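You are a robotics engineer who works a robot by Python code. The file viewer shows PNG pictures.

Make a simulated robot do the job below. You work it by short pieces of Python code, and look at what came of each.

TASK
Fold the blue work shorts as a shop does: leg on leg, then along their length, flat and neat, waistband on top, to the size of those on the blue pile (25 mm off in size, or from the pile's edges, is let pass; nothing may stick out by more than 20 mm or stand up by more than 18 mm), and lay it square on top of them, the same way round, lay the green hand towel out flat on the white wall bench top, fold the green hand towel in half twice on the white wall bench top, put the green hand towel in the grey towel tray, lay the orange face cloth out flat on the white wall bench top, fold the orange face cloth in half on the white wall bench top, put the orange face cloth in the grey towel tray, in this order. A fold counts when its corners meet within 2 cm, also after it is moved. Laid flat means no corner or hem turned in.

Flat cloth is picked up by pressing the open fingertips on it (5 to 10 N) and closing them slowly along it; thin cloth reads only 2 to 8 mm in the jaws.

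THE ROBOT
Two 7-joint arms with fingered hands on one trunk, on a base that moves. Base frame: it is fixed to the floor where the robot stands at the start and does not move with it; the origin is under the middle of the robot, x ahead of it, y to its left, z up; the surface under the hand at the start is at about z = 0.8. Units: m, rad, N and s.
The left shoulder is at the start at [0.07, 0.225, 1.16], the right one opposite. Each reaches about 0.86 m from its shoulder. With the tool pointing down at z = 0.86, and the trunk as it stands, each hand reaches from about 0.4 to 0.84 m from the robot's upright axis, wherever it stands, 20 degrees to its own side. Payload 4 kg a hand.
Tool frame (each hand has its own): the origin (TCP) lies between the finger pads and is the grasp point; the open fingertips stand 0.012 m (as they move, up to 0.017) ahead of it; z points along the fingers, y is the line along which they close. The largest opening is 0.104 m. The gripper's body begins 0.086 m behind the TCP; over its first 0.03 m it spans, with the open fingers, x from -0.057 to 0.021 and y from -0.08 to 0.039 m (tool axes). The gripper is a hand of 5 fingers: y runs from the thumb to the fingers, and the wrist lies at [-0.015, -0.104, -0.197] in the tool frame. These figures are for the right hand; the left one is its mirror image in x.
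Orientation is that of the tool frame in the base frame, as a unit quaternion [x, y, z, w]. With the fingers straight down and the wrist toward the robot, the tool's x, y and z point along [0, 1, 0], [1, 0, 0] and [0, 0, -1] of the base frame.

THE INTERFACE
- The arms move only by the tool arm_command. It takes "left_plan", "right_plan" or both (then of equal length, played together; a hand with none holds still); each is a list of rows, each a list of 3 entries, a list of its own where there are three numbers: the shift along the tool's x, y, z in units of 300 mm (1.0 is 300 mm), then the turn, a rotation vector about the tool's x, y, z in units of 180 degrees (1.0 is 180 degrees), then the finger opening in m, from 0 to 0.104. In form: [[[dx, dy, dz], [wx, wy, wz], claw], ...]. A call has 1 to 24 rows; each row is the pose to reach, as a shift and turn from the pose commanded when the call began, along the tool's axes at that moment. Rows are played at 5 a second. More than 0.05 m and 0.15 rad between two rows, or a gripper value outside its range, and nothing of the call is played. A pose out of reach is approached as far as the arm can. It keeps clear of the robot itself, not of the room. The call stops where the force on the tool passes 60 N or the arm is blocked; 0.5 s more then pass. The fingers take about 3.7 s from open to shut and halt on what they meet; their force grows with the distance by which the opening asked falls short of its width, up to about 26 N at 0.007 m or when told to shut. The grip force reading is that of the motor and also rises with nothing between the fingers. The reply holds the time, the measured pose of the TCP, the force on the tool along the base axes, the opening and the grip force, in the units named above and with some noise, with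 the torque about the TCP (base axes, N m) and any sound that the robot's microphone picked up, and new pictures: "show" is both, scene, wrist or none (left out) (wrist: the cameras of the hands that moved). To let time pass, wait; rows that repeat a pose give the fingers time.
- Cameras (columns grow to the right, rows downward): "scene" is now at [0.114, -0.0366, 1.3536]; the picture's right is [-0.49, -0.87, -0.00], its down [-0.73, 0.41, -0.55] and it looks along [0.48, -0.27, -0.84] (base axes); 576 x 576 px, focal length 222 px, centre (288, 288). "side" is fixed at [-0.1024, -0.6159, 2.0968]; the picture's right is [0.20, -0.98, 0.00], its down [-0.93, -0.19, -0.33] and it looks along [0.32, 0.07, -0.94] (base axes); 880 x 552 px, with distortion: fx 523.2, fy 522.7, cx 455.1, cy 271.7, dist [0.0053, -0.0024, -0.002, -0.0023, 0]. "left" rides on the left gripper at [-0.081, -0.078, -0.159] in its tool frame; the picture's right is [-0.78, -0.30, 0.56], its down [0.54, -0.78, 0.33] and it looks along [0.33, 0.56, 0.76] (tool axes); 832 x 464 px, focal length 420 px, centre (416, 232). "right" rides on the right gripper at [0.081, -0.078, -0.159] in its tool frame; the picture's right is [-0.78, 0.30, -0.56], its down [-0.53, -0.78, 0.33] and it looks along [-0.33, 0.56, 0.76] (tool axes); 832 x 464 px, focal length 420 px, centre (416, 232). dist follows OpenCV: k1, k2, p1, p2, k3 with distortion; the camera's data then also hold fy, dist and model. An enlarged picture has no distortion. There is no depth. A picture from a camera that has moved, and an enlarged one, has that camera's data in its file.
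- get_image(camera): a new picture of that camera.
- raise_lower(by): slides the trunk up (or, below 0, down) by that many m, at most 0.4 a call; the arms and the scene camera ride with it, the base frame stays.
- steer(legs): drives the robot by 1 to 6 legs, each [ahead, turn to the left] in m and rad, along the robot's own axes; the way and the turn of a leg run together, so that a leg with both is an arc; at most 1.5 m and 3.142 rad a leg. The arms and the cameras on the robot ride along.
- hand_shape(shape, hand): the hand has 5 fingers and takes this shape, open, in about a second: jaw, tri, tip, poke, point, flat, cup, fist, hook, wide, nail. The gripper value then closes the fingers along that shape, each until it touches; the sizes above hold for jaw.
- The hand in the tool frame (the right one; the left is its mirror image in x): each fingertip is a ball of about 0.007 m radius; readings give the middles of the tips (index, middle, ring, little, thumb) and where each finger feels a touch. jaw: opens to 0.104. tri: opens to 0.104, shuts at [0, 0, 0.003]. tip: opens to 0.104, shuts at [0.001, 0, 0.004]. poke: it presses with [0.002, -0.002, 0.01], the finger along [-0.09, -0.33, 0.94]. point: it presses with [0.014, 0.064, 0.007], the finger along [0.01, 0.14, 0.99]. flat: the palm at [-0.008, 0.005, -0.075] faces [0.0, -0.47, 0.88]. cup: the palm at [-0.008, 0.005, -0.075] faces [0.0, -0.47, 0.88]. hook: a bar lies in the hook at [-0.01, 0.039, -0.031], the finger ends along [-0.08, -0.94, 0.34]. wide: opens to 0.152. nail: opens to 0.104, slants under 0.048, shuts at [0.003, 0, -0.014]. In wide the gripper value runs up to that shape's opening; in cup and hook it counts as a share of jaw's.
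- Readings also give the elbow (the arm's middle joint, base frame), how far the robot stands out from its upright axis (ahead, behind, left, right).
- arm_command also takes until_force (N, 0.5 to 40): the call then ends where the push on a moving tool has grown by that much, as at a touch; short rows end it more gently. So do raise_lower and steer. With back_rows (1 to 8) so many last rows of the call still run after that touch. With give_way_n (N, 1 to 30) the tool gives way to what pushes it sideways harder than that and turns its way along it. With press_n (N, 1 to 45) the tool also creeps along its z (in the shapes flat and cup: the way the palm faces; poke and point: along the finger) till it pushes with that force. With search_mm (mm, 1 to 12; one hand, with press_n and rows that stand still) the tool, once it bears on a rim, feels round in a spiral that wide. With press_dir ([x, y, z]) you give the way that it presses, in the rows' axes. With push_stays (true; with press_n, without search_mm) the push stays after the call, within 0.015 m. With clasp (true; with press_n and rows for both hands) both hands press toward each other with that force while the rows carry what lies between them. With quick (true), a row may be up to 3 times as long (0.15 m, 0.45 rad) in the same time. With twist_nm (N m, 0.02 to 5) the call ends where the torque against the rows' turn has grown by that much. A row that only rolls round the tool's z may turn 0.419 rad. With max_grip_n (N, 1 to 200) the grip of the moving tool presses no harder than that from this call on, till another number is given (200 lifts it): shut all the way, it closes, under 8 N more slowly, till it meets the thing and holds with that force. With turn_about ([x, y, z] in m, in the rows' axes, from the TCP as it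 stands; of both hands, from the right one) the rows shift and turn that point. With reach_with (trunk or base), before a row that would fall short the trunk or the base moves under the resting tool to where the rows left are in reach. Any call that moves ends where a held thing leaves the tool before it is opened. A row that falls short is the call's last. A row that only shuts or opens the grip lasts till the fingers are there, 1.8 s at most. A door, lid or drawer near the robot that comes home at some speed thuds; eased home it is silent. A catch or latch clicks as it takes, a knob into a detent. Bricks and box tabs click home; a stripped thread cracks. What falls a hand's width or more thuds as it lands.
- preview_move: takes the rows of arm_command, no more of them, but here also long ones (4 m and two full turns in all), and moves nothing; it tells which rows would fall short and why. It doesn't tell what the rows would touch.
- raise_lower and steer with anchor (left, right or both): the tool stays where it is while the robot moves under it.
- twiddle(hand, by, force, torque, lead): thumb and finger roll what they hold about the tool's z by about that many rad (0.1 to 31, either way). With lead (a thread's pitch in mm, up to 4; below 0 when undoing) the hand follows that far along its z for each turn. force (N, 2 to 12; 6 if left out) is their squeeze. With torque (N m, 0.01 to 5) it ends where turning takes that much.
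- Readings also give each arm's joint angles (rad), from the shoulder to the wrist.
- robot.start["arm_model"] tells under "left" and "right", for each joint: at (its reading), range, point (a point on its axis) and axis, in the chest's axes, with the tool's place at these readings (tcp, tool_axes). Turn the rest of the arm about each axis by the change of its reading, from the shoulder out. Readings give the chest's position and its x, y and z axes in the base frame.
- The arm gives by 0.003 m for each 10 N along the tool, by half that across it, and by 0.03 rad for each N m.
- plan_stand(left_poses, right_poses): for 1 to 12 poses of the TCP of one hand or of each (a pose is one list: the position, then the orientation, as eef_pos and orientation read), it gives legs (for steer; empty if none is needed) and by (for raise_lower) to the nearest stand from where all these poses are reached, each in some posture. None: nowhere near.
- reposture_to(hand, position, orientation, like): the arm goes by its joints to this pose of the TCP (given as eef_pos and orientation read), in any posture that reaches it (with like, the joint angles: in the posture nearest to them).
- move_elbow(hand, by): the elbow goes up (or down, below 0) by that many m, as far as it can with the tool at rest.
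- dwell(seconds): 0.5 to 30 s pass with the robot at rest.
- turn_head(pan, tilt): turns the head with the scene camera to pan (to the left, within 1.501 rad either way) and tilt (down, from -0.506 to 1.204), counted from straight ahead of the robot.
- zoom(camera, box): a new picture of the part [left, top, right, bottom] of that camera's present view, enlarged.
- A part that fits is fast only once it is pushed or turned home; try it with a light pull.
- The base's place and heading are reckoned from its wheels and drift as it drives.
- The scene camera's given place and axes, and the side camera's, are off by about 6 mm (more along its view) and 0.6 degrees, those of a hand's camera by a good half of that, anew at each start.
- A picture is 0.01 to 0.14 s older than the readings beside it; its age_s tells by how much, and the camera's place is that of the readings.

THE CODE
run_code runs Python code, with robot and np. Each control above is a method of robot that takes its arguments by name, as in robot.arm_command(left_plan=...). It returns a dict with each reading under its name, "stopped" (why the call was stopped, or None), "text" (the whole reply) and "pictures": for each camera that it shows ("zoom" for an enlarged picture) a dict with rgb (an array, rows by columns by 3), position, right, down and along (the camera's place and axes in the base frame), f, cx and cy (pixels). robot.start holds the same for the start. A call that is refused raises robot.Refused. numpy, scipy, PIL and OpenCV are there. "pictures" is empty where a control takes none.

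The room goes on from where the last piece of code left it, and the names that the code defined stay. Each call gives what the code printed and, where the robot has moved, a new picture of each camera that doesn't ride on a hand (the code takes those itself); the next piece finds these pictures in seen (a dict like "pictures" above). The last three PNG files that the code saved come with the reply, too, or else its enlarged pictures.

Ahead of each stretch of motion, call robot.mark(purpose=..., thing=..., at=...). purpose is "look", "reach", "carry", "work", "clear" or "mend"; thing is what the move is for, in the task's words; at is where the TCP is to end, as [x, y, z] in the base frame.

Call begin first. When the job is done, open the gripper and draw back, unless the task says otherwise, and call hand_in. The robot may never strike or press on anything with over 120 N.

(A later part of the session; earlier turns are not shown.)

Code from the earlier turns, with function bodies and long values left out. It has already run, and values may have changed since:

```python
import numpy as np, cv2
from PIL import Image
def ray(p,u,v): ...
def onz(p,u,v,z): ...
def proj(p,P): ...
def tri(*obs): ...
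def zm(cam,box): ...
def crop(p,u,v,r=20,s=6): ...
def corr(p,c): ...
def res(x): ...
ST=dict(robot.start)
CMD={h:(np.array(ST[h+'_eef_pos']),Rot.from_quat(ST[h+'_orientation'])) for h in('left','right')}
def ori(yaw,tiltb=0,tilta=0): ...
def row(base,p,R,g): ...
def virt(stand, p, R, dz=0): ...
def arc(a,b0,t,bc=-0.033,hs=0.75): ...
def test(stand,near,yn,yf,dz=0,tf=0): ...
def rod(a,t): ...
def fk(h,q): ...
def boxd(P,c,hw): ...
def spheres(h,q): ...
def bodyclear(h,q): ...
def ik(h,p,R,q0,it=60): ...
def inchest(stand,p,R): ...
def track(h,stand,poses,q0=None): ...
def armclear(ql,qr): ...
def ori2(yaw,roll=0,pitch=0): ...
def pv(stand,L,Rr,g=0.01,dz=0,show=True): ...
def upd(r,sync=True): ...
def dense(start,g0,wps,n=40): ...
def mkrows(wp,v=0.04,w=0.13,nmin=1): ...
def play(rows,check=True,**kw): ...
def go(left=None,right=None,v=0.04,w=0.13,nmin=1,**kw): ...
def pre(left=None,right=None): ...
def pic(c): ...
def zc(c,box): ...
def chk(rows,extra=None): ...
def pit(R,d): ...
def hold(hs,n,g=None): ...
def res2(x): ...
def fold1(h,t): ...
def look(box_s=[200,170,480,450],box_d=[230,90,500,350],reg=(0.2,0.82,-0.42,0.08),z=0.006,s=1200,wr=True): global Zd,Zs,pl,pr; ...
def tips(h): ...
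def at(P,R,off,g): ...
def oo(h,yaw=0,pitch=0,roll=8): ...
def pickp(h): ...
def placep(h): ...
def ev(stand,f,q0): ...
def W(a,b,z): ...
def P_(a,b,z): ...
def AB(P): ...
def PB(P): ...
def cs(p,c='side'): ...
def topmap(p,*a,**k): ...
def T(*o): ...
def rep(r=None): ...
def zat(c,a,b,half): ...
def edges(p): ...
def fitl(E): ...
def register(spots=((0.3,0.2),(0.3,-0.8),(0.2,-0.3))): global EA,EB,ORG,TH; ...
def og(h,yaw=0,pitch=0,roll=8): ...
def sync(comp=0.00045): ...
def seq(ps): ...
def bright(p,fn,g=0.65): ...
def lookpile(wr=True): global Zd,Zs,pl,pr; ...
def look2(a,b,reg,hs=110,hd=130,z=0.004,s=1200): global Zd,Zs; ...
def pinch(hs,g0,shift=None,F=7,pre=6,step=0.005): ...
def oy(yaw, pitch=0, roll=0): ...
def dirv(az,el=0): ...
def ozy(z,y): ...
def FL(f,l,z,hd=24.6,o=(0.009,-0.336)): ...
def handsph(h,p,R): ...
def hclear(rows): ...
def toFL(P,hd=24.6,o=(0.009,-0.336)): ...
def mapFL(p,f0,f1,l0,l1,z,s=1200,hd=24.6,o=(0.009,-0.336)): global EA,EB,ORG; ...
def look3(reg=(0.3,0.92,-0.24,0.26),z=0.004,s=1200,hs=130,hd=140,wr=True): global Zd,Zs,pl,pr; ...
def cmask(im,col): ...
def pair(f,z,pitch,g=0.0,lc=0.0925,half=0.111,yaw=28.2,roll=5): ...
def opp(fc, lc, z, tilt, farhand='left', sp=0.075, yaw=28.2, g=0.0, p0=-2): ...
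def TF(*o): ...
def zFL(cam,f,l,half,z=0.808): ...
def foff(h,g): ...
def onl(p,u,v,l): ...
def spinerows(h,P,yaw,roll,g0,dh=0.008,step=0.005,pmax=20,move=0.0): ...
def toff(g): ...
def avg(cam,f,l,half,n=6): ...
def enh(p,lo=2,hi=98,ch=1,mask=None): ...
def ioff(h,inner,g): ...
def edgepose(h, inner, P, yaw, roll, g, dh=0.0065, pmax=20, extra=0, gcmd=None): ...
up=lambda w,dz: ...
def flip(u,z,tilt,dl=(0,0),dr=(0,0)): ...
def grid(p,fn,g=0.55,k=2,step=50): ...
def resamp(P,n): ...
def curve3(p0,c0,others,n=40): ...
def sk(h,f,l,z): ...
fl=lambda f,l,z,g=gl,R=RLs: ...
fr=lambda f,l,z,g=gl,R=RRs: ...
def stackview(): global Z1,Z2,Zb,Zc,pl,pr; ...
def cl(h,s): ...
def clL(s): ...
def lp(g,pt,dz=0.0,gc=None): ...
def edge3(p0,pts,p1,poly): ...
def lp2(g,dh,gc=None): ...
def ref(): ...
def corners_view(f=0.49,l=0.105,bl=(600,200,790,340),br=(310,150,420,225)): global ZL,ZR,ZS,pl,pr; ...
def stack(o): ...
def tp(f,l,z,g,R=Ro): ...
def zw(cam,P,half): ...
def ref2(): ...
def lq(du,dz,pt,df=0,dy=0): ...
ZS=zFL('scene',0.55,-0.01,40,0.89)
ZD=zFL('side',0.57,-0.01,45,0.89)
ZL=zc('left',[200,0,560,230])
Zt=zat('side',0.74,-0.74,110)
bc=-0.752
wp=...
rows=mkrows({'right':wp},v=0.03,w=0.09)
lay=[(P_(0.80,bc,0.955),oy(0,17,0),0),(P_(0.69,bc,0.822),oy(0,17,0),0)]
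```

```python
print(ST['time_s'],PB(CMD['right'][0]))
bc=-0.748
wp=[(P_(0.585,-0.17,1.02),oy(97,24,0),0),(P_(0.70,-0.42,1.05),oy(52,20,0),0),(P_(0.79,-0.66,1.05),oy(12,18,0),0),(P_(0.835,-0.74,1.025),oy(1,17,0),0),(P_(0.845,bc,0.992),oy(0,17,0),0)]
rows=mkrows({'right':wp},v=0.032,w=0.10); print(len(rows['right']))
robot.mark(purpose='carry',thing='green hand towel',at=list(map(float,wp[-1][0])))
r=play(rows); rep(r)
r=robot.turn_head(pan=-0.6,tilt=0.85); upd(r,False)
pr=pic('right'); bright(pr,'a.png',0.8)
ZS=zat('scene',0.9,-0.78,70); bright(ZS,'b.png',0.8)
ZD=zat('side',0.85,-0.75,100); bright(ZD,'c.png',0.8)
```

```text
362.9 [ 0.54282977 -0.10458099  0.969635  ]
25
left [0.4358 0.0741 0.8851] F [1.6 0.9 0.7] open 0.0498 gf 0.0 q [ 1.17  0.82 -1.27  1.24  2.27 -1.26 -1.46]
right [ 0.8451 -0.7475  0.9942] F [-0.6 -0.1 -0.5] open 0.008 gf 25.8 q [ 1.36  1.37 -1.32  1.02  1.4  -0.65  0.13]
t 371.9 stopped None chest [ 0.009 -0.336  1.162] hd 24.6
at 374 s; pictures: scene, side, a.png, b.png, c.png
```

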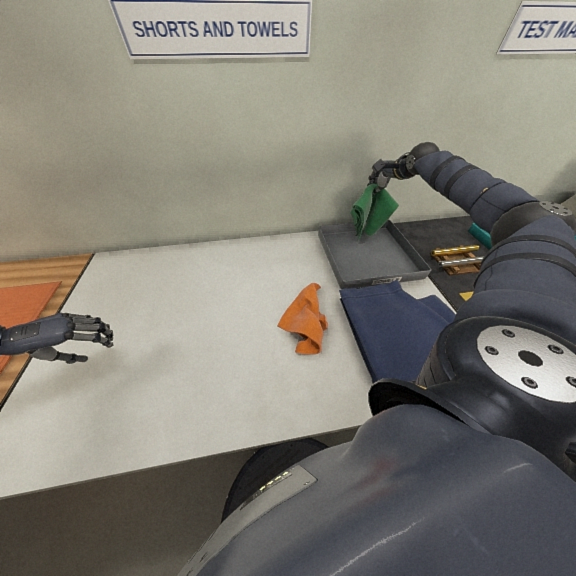

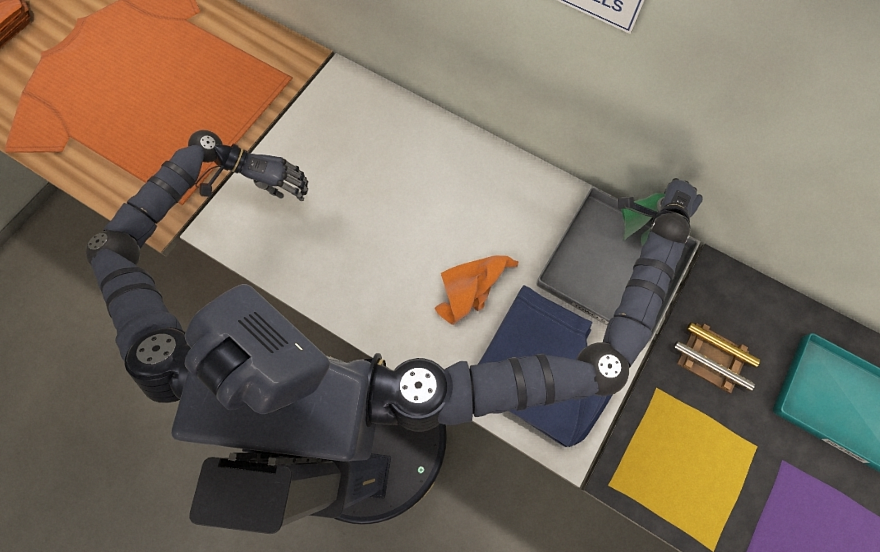

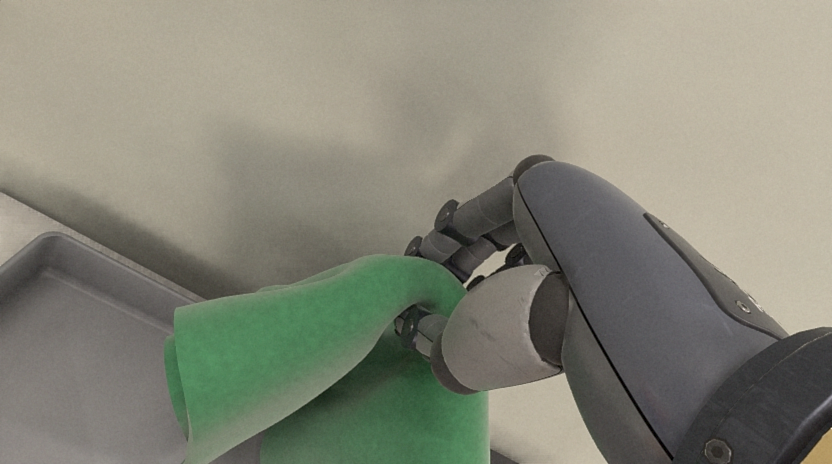

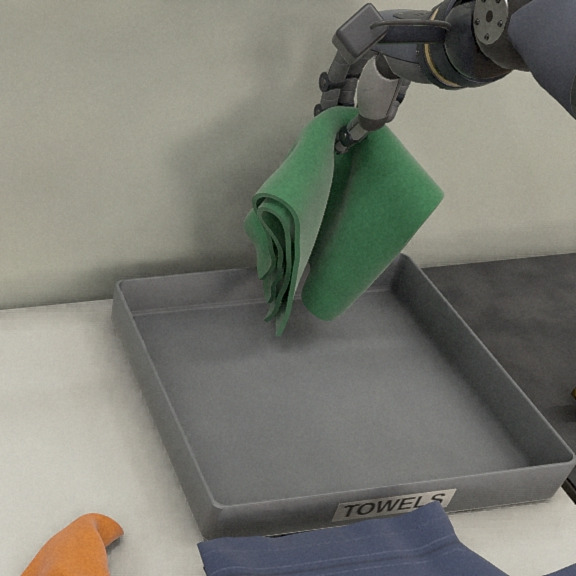

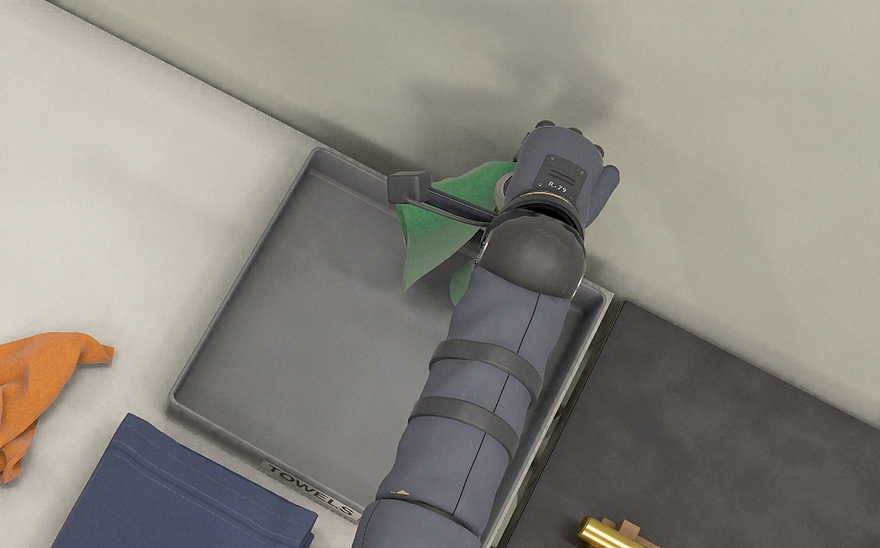

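```python
print('A_out');T((ZS,280,337),(ZD,404,293))
print('far');T((ZS,322,321),(ZD,456,304))
print('near spine end');T((ZS,255,197),(ZD,397,206))
u,v=proj(pic('scene'),P_(0.83,-0.74,0.90)); Z2=zc('scene',[int(u-36),int(v-36),int(u+36),int(v+36)]); bright(Z2,'a.png',0.7)
print(PB(tips('right')[1]),PB(tips('right')[4]))
pl=pic('left'); bright(pl,'b.png',0.8); print(proj(pl,P_(0.83,-0.74,0.90)))
```

```text
A_out
[ 0.804  -0.7257  0.8169] [0.0006 0.0006]
far
[ 0.8178 -0.7735  0.82  ] [0.0003 0.0003]
near spine end
[ 0.7983 -0.6681  0.9682] [0.006 0.006]
[ 0.86001825 -0.75907082  0.99447834] [ 0.84027423 -0.75050459  0.99193406]
[332.80131059  -2.1449111 ]
at 374 s; pictures: a.png, b.png
```

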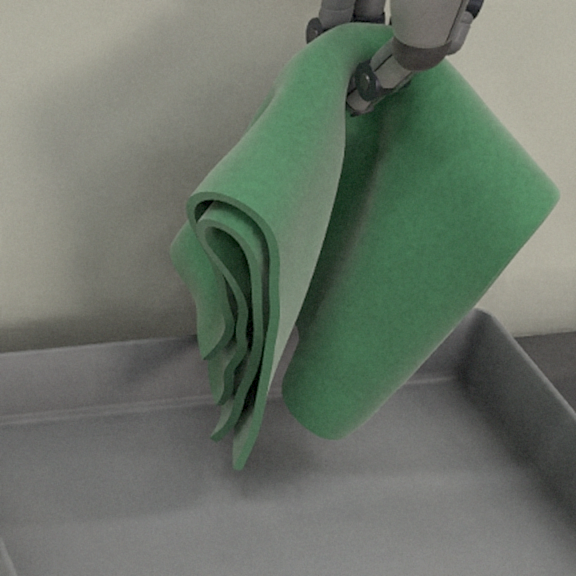

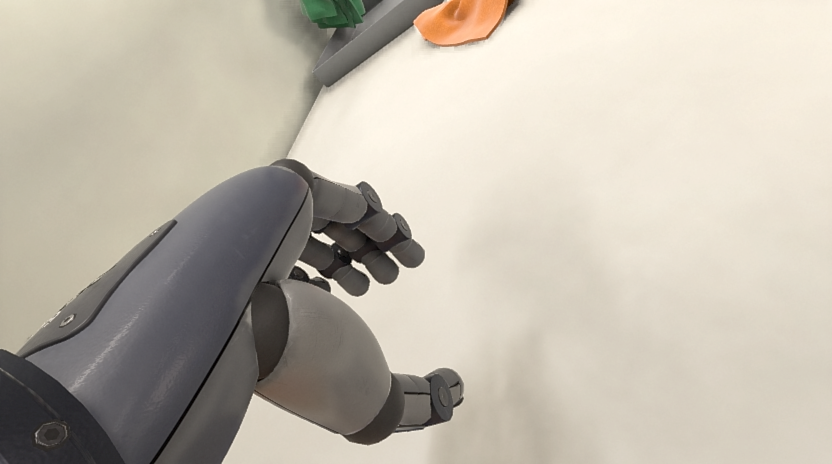

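```python
bc=-0.744
wp=[(P_(0.852,bc,0.979),oy(0,23,0),0),(P_(0.80,bc,0.964),oy(0,26,0),0),(P_(0.75,bc,0.933),oy(0,25,0),0),(P_(0.705,bc,0.885),oy(0,21,0),0),(P_(0.675,bc,0.833),oy(0,17,0),0)]
rows=mkrows({'right':wp},v=0.02,w=0.09); print(len(rows['right']),chk(rows))
robot.mark(purpose='carry',thing='green hand towel',at=list(map(float,wp[-1][0])))
r=play(rows); rep(r)
pr=pic('right'); bright(pr,'a.png',0.8)
ZS=zat('scene',0.74,-0.73,48); bright(ZS,'b.png',0.8)
ZD=zat('side',0.74,-0.73,75); bright(ZD,'c.png',0.8)
```

```text
14 every row is in reach
left [0.4356 0.0744 0.885 ] F [1.7 1.6 0.8] open 0.0498 gf 0.1 q [ 1.17  0.82 -1.27  1.24  2.27 -1.26 -1.46]
right [ 0.6759 -0.744   0.8383] F [ 1.6 -1.2  6.5] open 0.008 gf 26.4 q [ 1.26  1.74 -1.85  1.66  0.22 -0.29  1.55]
t 377.2 stopped None chest [ 0.009 -0.336  1.162] hd 24.6
at 377 s; pictures: scene, side, a.png, b.png, c.png
```

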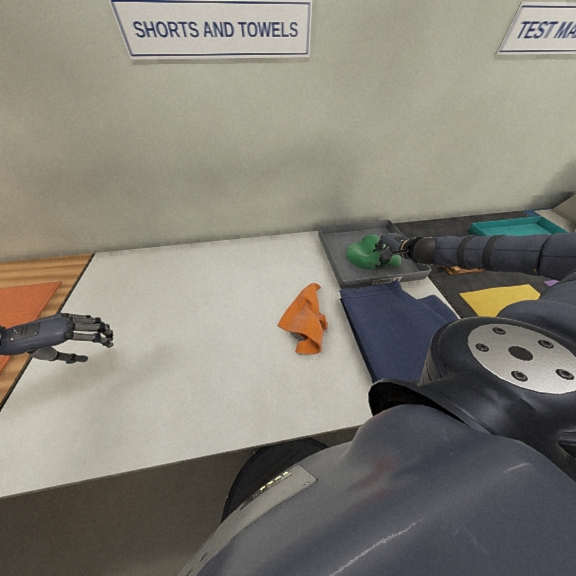

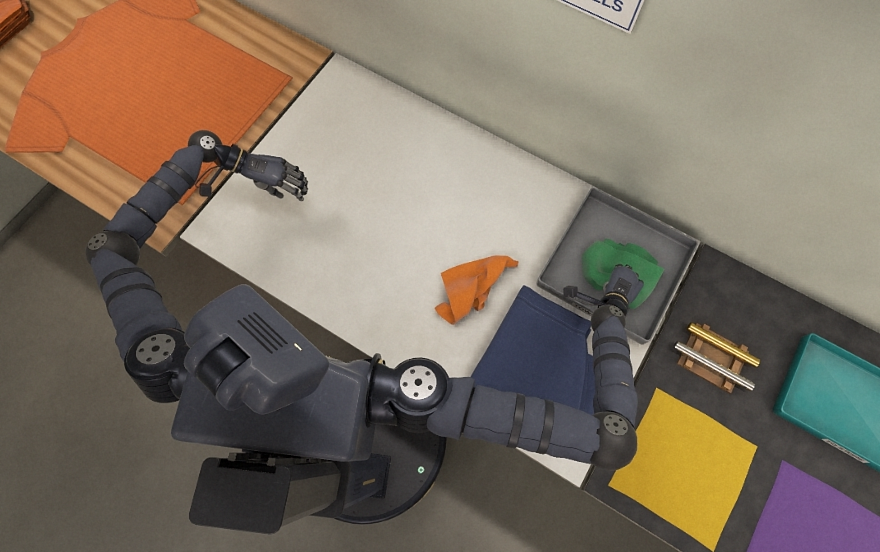

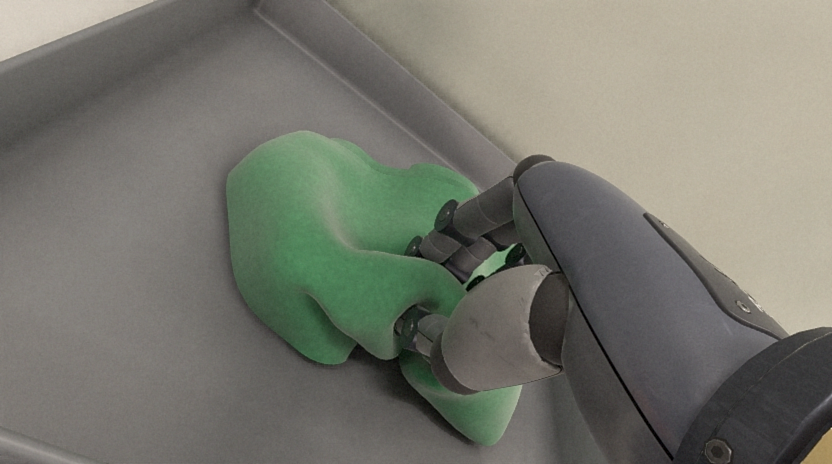

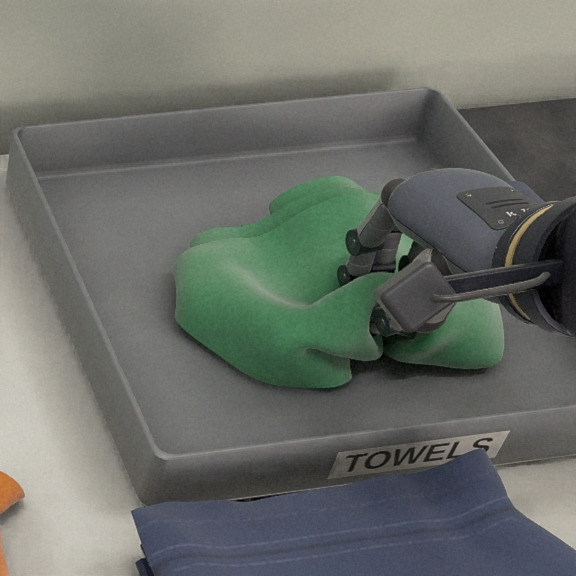

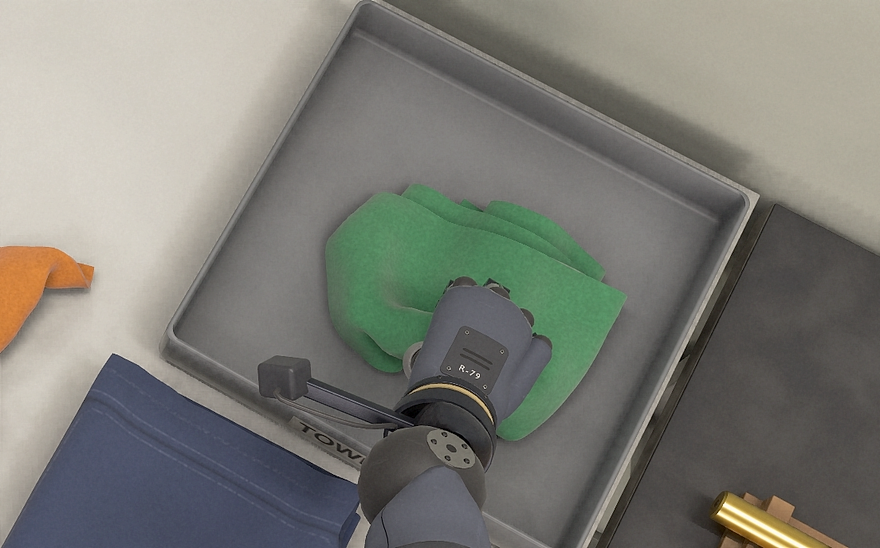

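```python
sync()
wp=[(P_(0.69,-0.742,0.93),oy(0,19,0),0),(P_(0.70,-0.71,1.035),oy(6,21,0),0),(P_(0.70,-0.52,1.06),oy(38,22,0),0),(P_(0.675,-0.24,1.04),oy(76,23,0),0),(P_(0.655,-0.04,0.998),oy(90,24,0),0)]
rows=mkrows({'right':wp},v=0.035,w=0.11); print(len(rows['right']))
later=[(P_(0.69,-0.18,0.93),oy(90,20,0),0),(P_(0.745,-0.37,0.82),oy(88,10,0),0),(P_(0.76,-0.50,0.885),oy(82,12,0),0),(P_(0.755,-0.62,0.89),oy(72,12,0),0),(P_(0.725,-0.77,0.825),oy(52,10,0),0),(P_(0.76,-0.745,0.822),oy(0,10,0),0)]
print(chk({'right':rows['right'][1::2]},{'right':later}))
```

```text
26
every row is in reach
at 377 s; pictures: scene, side
```

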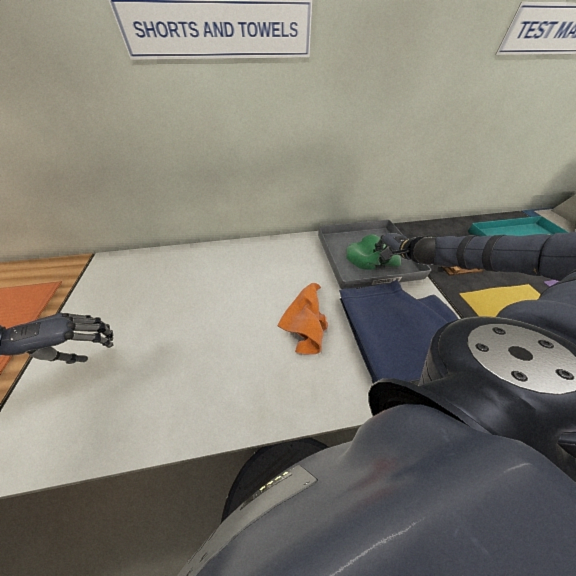

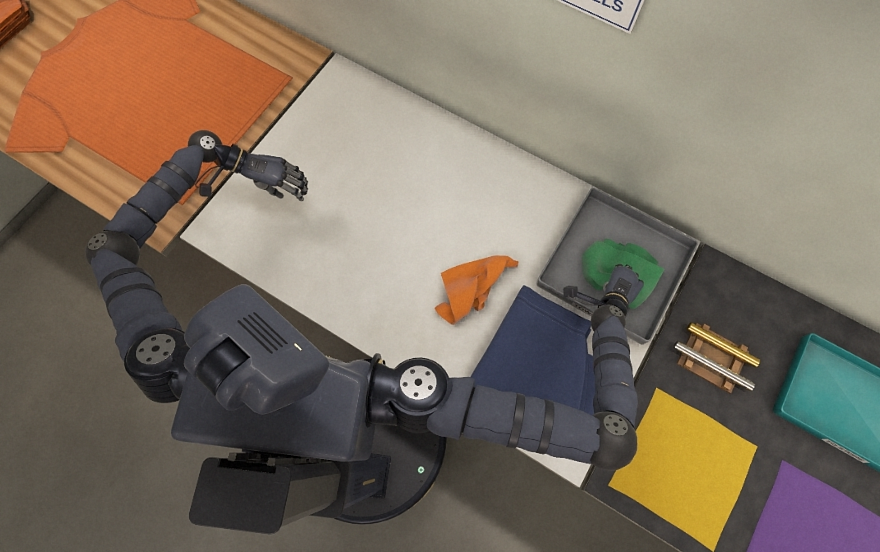

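```python
robot.mark(purpose='mend',thing='green hand towel',at=list(map(float,wp[-1][0])))
r=play(rows); rep(r)
pl=pic('left'); pr=pic('right'); bright({'rgb':np.vstack([pl['rgb'],pr['rgb']])},'a.png',0.9)
def zP(cam,P,half):
    p=pic(cam); u,v=proj(p,P); H,Wd=p['rgb'].shape[:2]; k=Wd/H
    u=np.clip(u,half*k,Wd-half*k); v=np.clip(v,half,H-half); return zc(cam,[int(u-half*k),int(v-half),int(u+half*k),int(v+half)])
ZS=zP('scene',P_(0.65,-0.05,0.9),50); bright(ZS,'b.png',0.8)
ZD=zP('side',P_(0.65,-0.05,0.9),50); bright(ZD,'c.png',0.8)
```

```text
left [0.4358 0.0737 0.8851] F [ 0.9  2.1 -1. ] open 0.0498 gf 0.0 q [ 1.17  0.82 -1.27  1.24  2.27 -1.26 -1.46]
right [ 0.6519 -0.0398  0.9982] F [-1.2 -0.2 -0.3] open 0.0072 gf 26.2 q [ 1.27  0.3  -1.    0.98  1.72 -0.93 -0.76]
t 383.9 stopped None chest [ 0.01  -0.336  1.162] hd 24.6
at 385 s; pictures: scene, side, a.png, b.png, c.png
```

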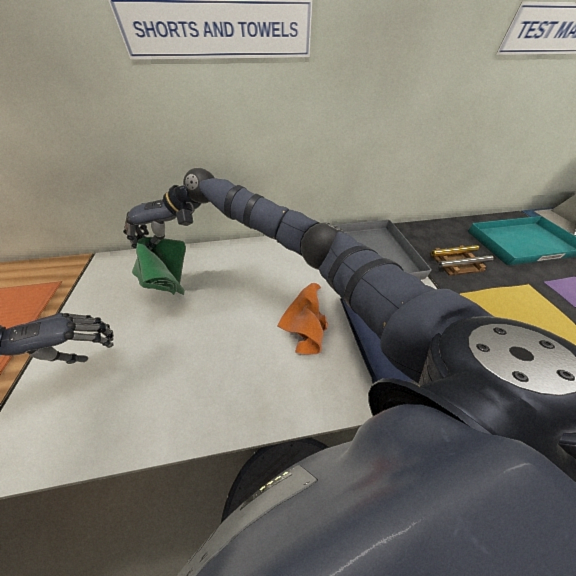

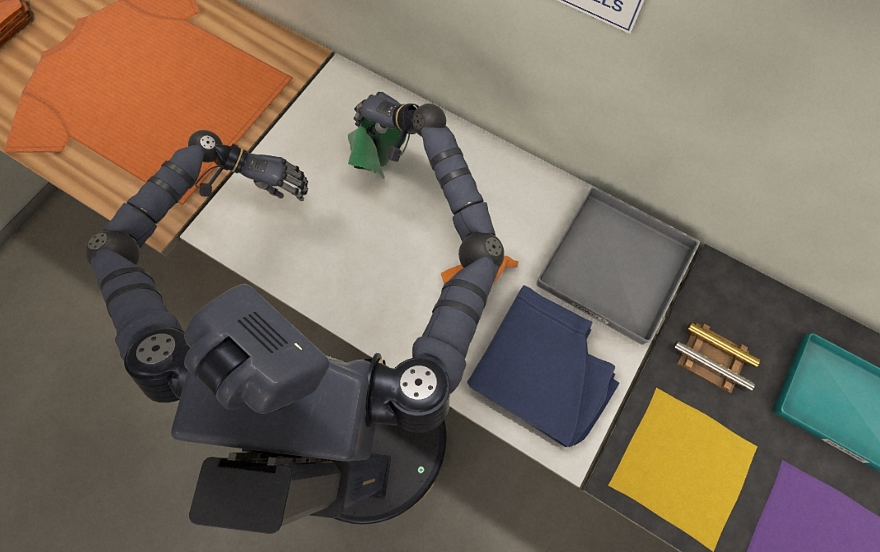

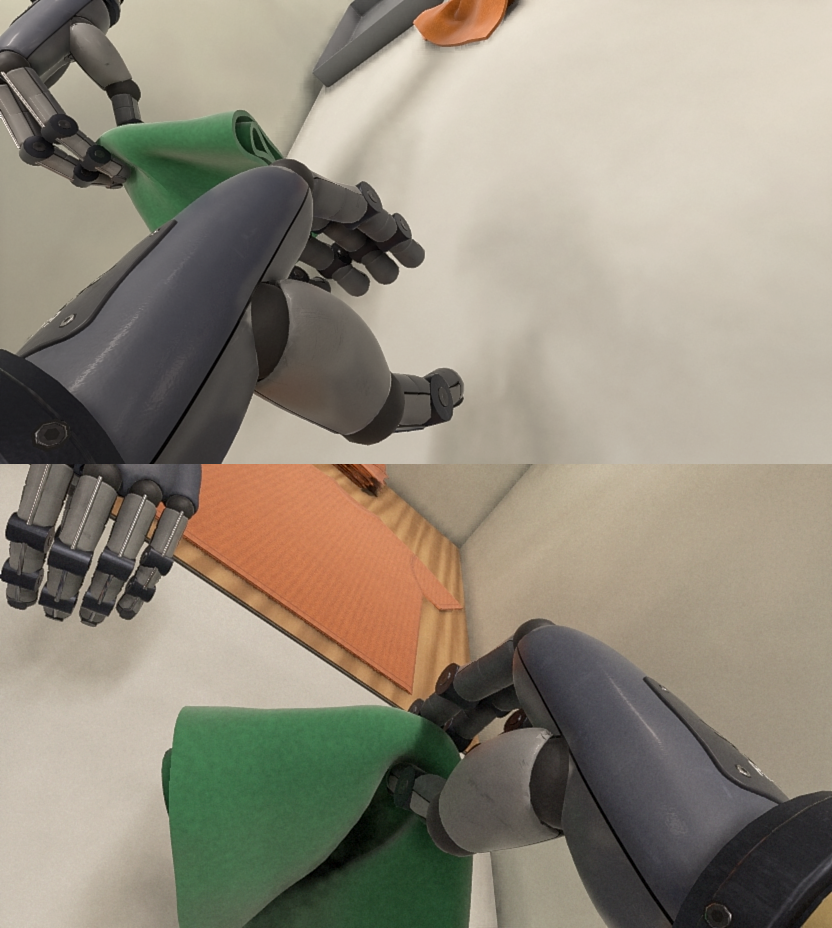

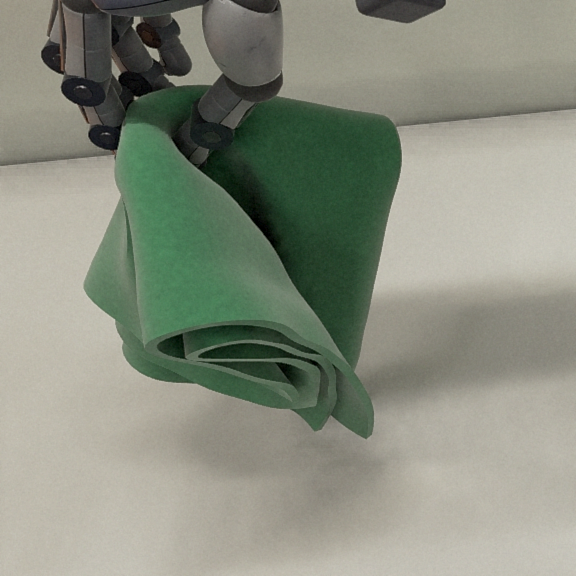

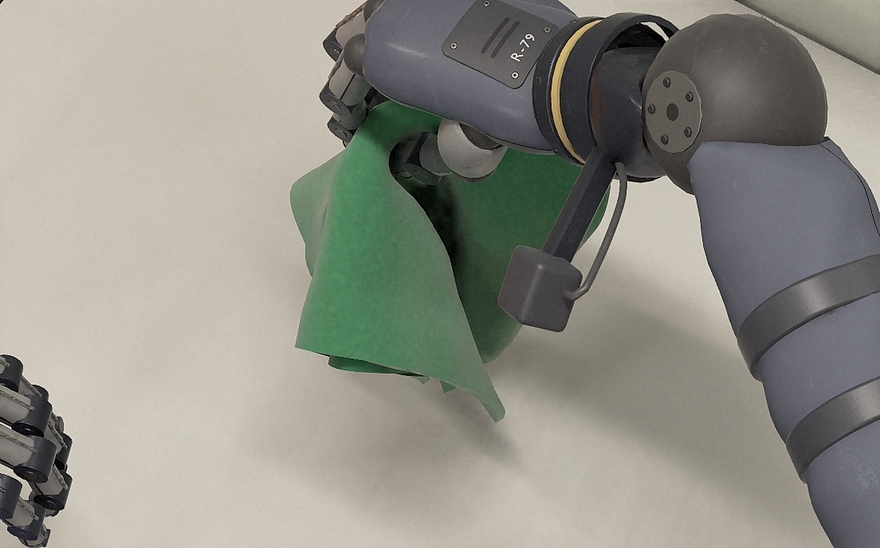

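```python
print('A_out');T((ZS,369,436),(ZD,500,421))
print('A_in');T((ZS,319,430),(ZD,445,392))
print('near spine end');T((ZS,147,345),(ZD,297,347))
print('far low',PB(onz(ZD,487,361,0.825)))
ZS=zP('scene',P_(0.62,-0.06,0.88),40); bright(ZS,'b.png',0.7)
ZD=zP('side',P_(0.65,-0.05,0.9),50); bright(ZD,'c.png',0.8)
```

```text
A_out
[ 0.6462 -0.0579  0.7846] [0.0101 0.0101]
A_in
[ 0.636  -0.0374  0.8074] [0.007 0.007]
near spine end
[ 0.556  -0.0389  0.9645] [0.005 0.005]
far low [ 0.65485654 -0.06078366  0.825     ]
at 388 s; pictures: b.png, c.png
```

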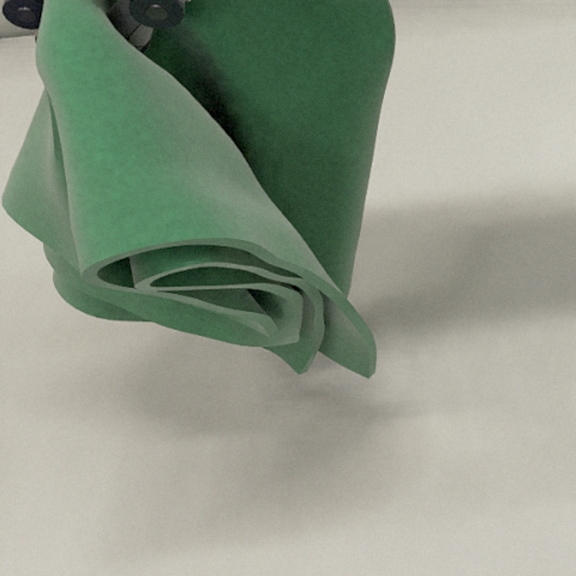

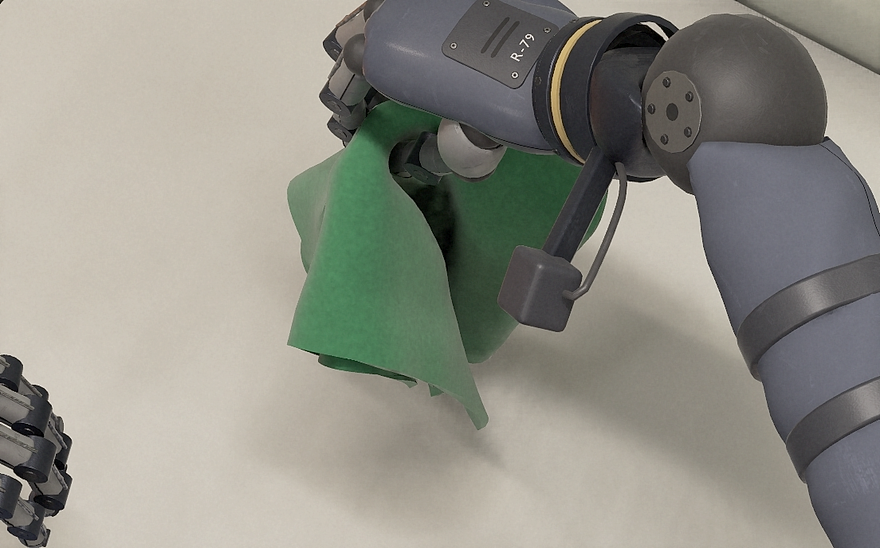

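```python
print('A_out');T((ZS,370,377),(ZD,480,429))
print('A_in');T((ZS,303,373),(ZD,432,395))
print('near spine end');T((ZS,80,280),(ZD,289,345))
print('far low',PB(onz(ZD,478,364,0.825)))
```

```text
A_out
[ 0.625  -0.0715  0.8147] [0.0033 0.0033]
A_in
[ 0.6249 -0.0451  0.8234] [0.002 0.002]
near spine end
[ 0.5573 -0.0353  0.9598] [0.0027 0.0027]
far low [ 0.65105348 -0.05786032  0.825     ]
at 388 s; pictures: none, as the robot has not moved
```

```python
wp=[(P_(0.662,-0.07,0.977),oy(82,19,0),0),(P_(0.69,-0.145,0.955),oy(73,14,0),0),(P_(0.715,-0.225,0.915),oy(72,12,0),0)]
rows=mkrows({'right':wp},v=0.022,w=0.09); print(len(rows['right']),chk(rows))
robot.mark(purpose='mend',thing='green hand towel',at=list(map(float,wp[-1][0])))
r=play(rows); rep(r)
pl=pic('left'); pr=pic('right'); bright({'rgb':np.vstack([pl['rgb'],pr['rgb']])},'a.png',0.9)
ZS=zP('scene',P_(0.69,-0.17,0.85),50); bright(ZS,'b.png',0.8)
ZD=zP('side',P_(0.69,-0.17,0.85),55); bright(ZD,'c.png',0.8)
```

```text
10 every row is in reach
left [0.436  0.0739 0.8849] F [ 0.4  1.4 -0.6] open 0.0498 gf 0.1 q [ 1.17  0.82 -1.27  1.24  2.27 -1.26 -1.47]
right [ 0.7122 -0.2255  0.9144] F [-1.5  0.9  1.7] open 0.0072 gf 26.2 q [ 1.14  0.7  -1.06  1.25  1.57 -0.9  -0.5 ]
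t 391.3 stopped None chest [ 0.01  -0.336  1.163] hd 24.6
at 392 s; pictures: scene, side, a.png, b.png, c.png
```

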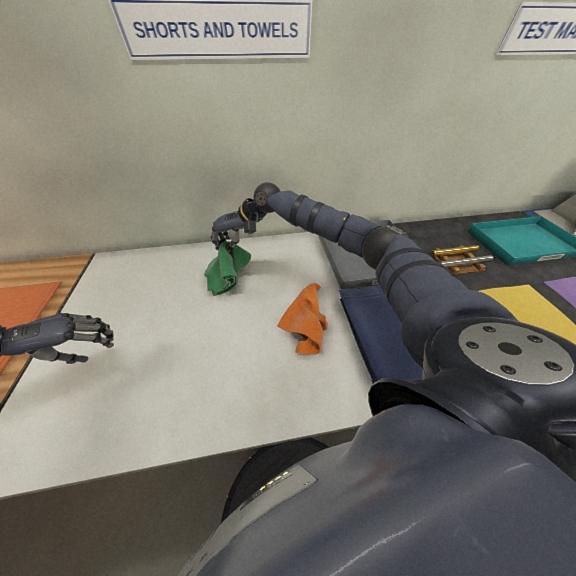

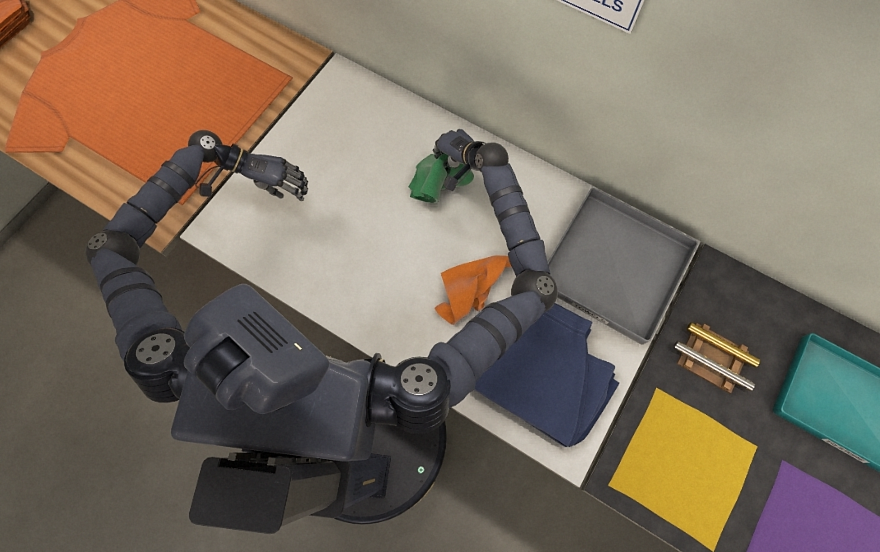

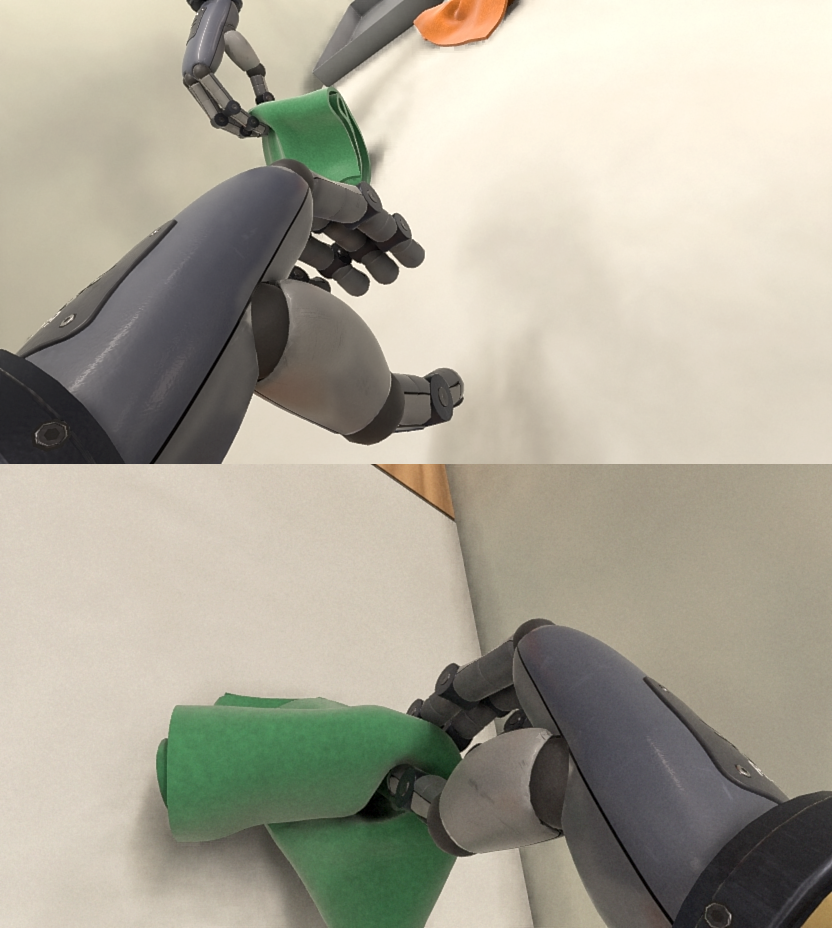

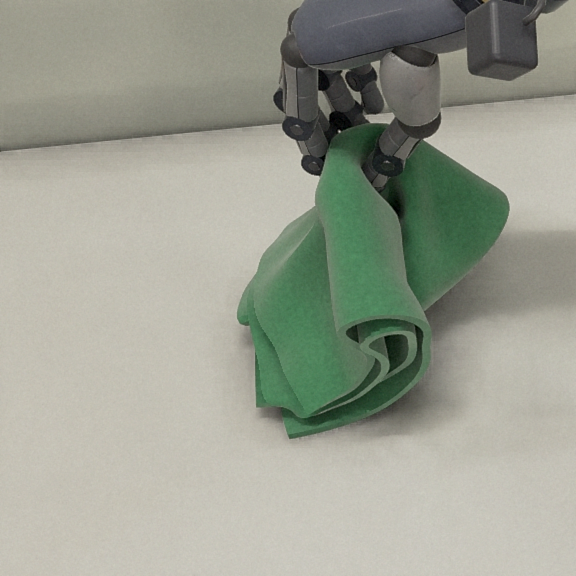

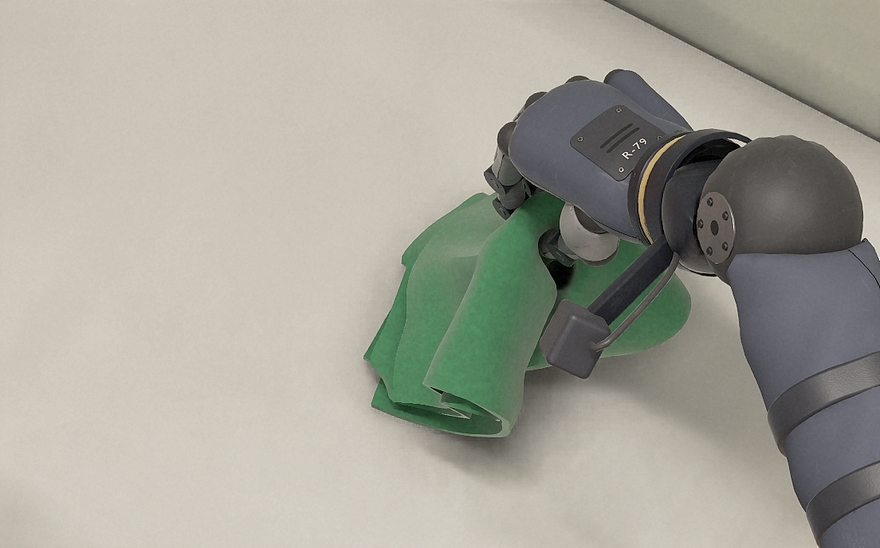

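```python
wp=[(P_(0.721,-0.29,0.887),oy(90,9,0),0),(P_(0.727,-0.36,0.852),oy(99,7,0),0),(P_(0.735,-0.43,0.824),oy(96,7,0),0)]
rows=mkrows({'right':wp},v=0.024,w=0.10); print(len(rows['right']),chk(rows))
robot.mark(purpose='mend',thing='green hand towel',at=list(map(float,wp[-1][0])))
r=play(rows); rep(r)
pl=pic('left'); pr=pic('right'); bright({'rgb':np.vstack([pl['rgb'],pr['rgb']])},'a.png',0.9)
ZS=zP('scene',P_(0.70,-0.37,0.82),48); bright(ZS,'b.png',0.8)
ZD=zP('side',P_(0.71,-0.37,0.82),55); bright(ZD,'c.png',0.8)
```

```text
10 every row is in reach
left [0.4345 0.0749 0.8849] F [ 1.   1.9 -0.7] open 0.0498 gf 0.0 q [ 1.17  0.82 -1.27  1.24  2.27 -1.26 -1.47]
right [ 0.7322 -0.4271  0.8311] F [ 0.2  4.4 11.2] open 0.0072 gf 25.9 q [ 1.06  0.76 -0.91  0.68  1.91 -1.4  -1.55]
t 394.2 stopped None chest [ 0.008 -0.335  1.162] hd 24.6
at 394 s; pictures: scene, side, a.png, b.png, c.png
```

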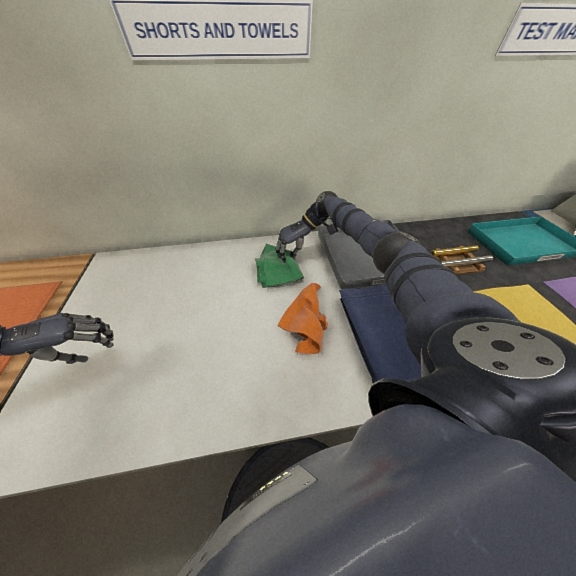

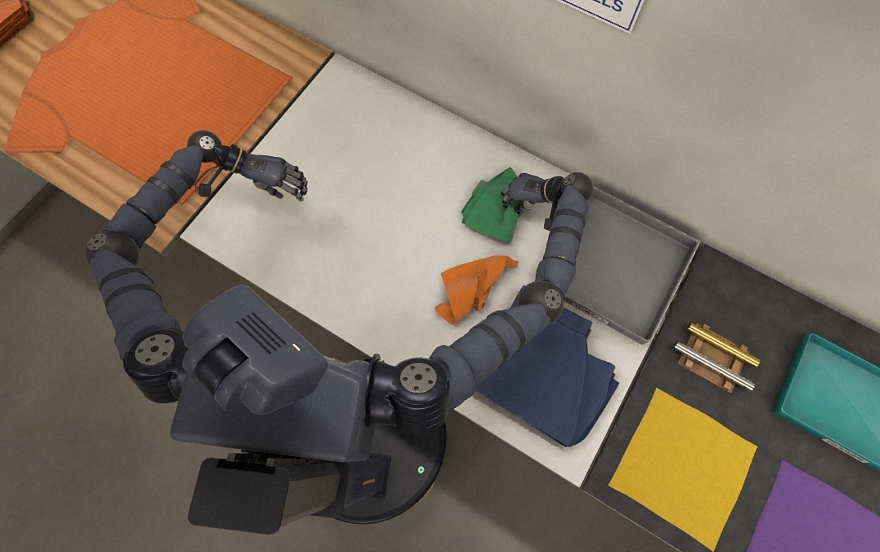

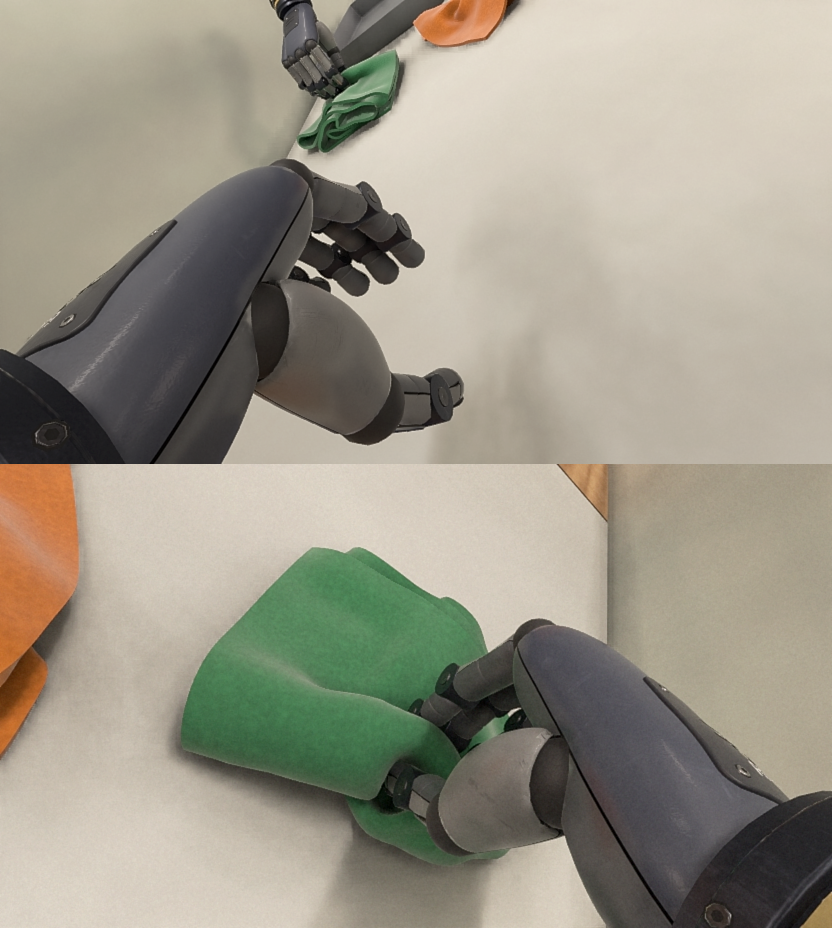

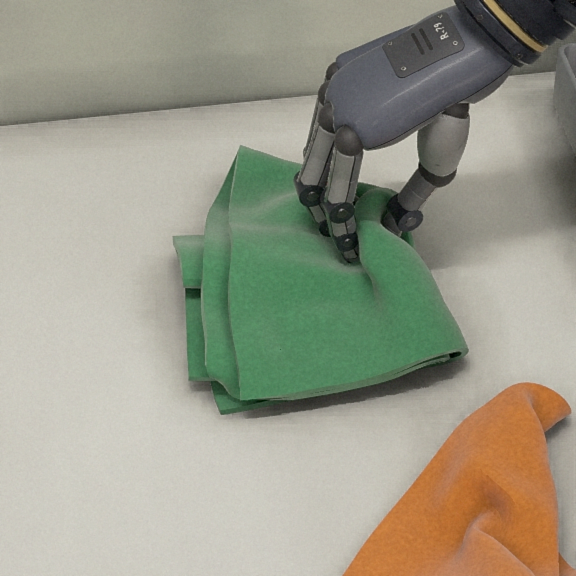

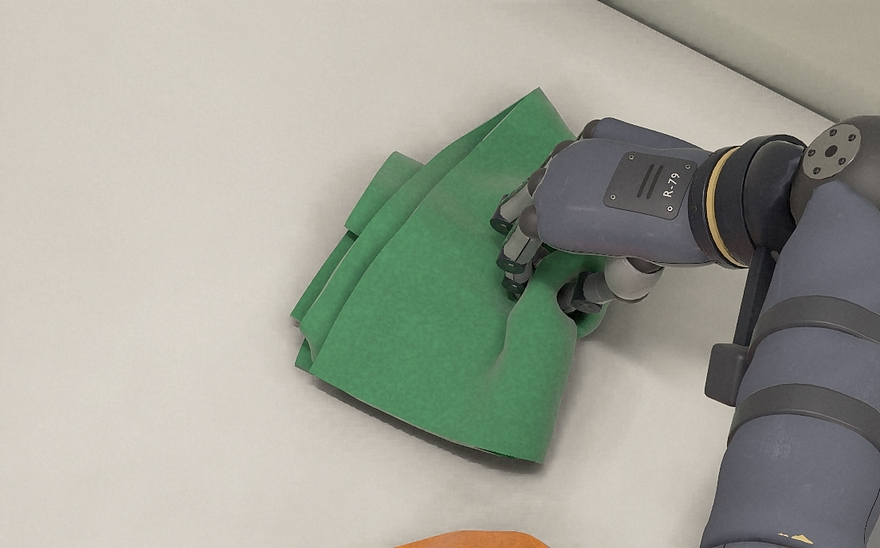

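```python
ZL=zc('left',[265,25,445,165]); bright(ZL,'a.png',0.7)
ZR=zc('right',[240,40,600,240]); bright(ZR,'b.png',0.7)
ZR2=zc('right',[280,260,640,460]); bright(ZR2,'c.png',0.7)
print(ZL['rgb'].shape)
print('A_out');T((ZS,221,414),(ZD,295,367))
print('A_in');T((ZS,189,380),(ZD,291,317))
print('B_in');T((ZS,210,378),(ZD,300,328))
print('B_out');T((ZS,240,399),(ZD,310,373))
print('far top');T((ZS,240,146),(ZD,539,87))
print('pleat');T((ZS,173,237),(ZD,395,152))
```

```text
(464, 832, 3)
A_out
[ 0.6341 -0.3228  0.795 ] [0.0014 0.0014]
A_in
[ 0.6553 -0.3073  0.8035] [0.0014 0.0014]
B_in
[ 0.6481 -0.3182  0.8118] [0. 0.]
B_out
[ 0.6293 -0.3347  0.8106] [0.0018 0.0018]
far top
[ 0.8424 -0.3566  0.8193] [0.0012 0.0012]
pleat
[ 0.7683 -0.3069  0.8126] [0.0011 0.0011]
at 394 s; pictures: a.png, b.png, c.png
```

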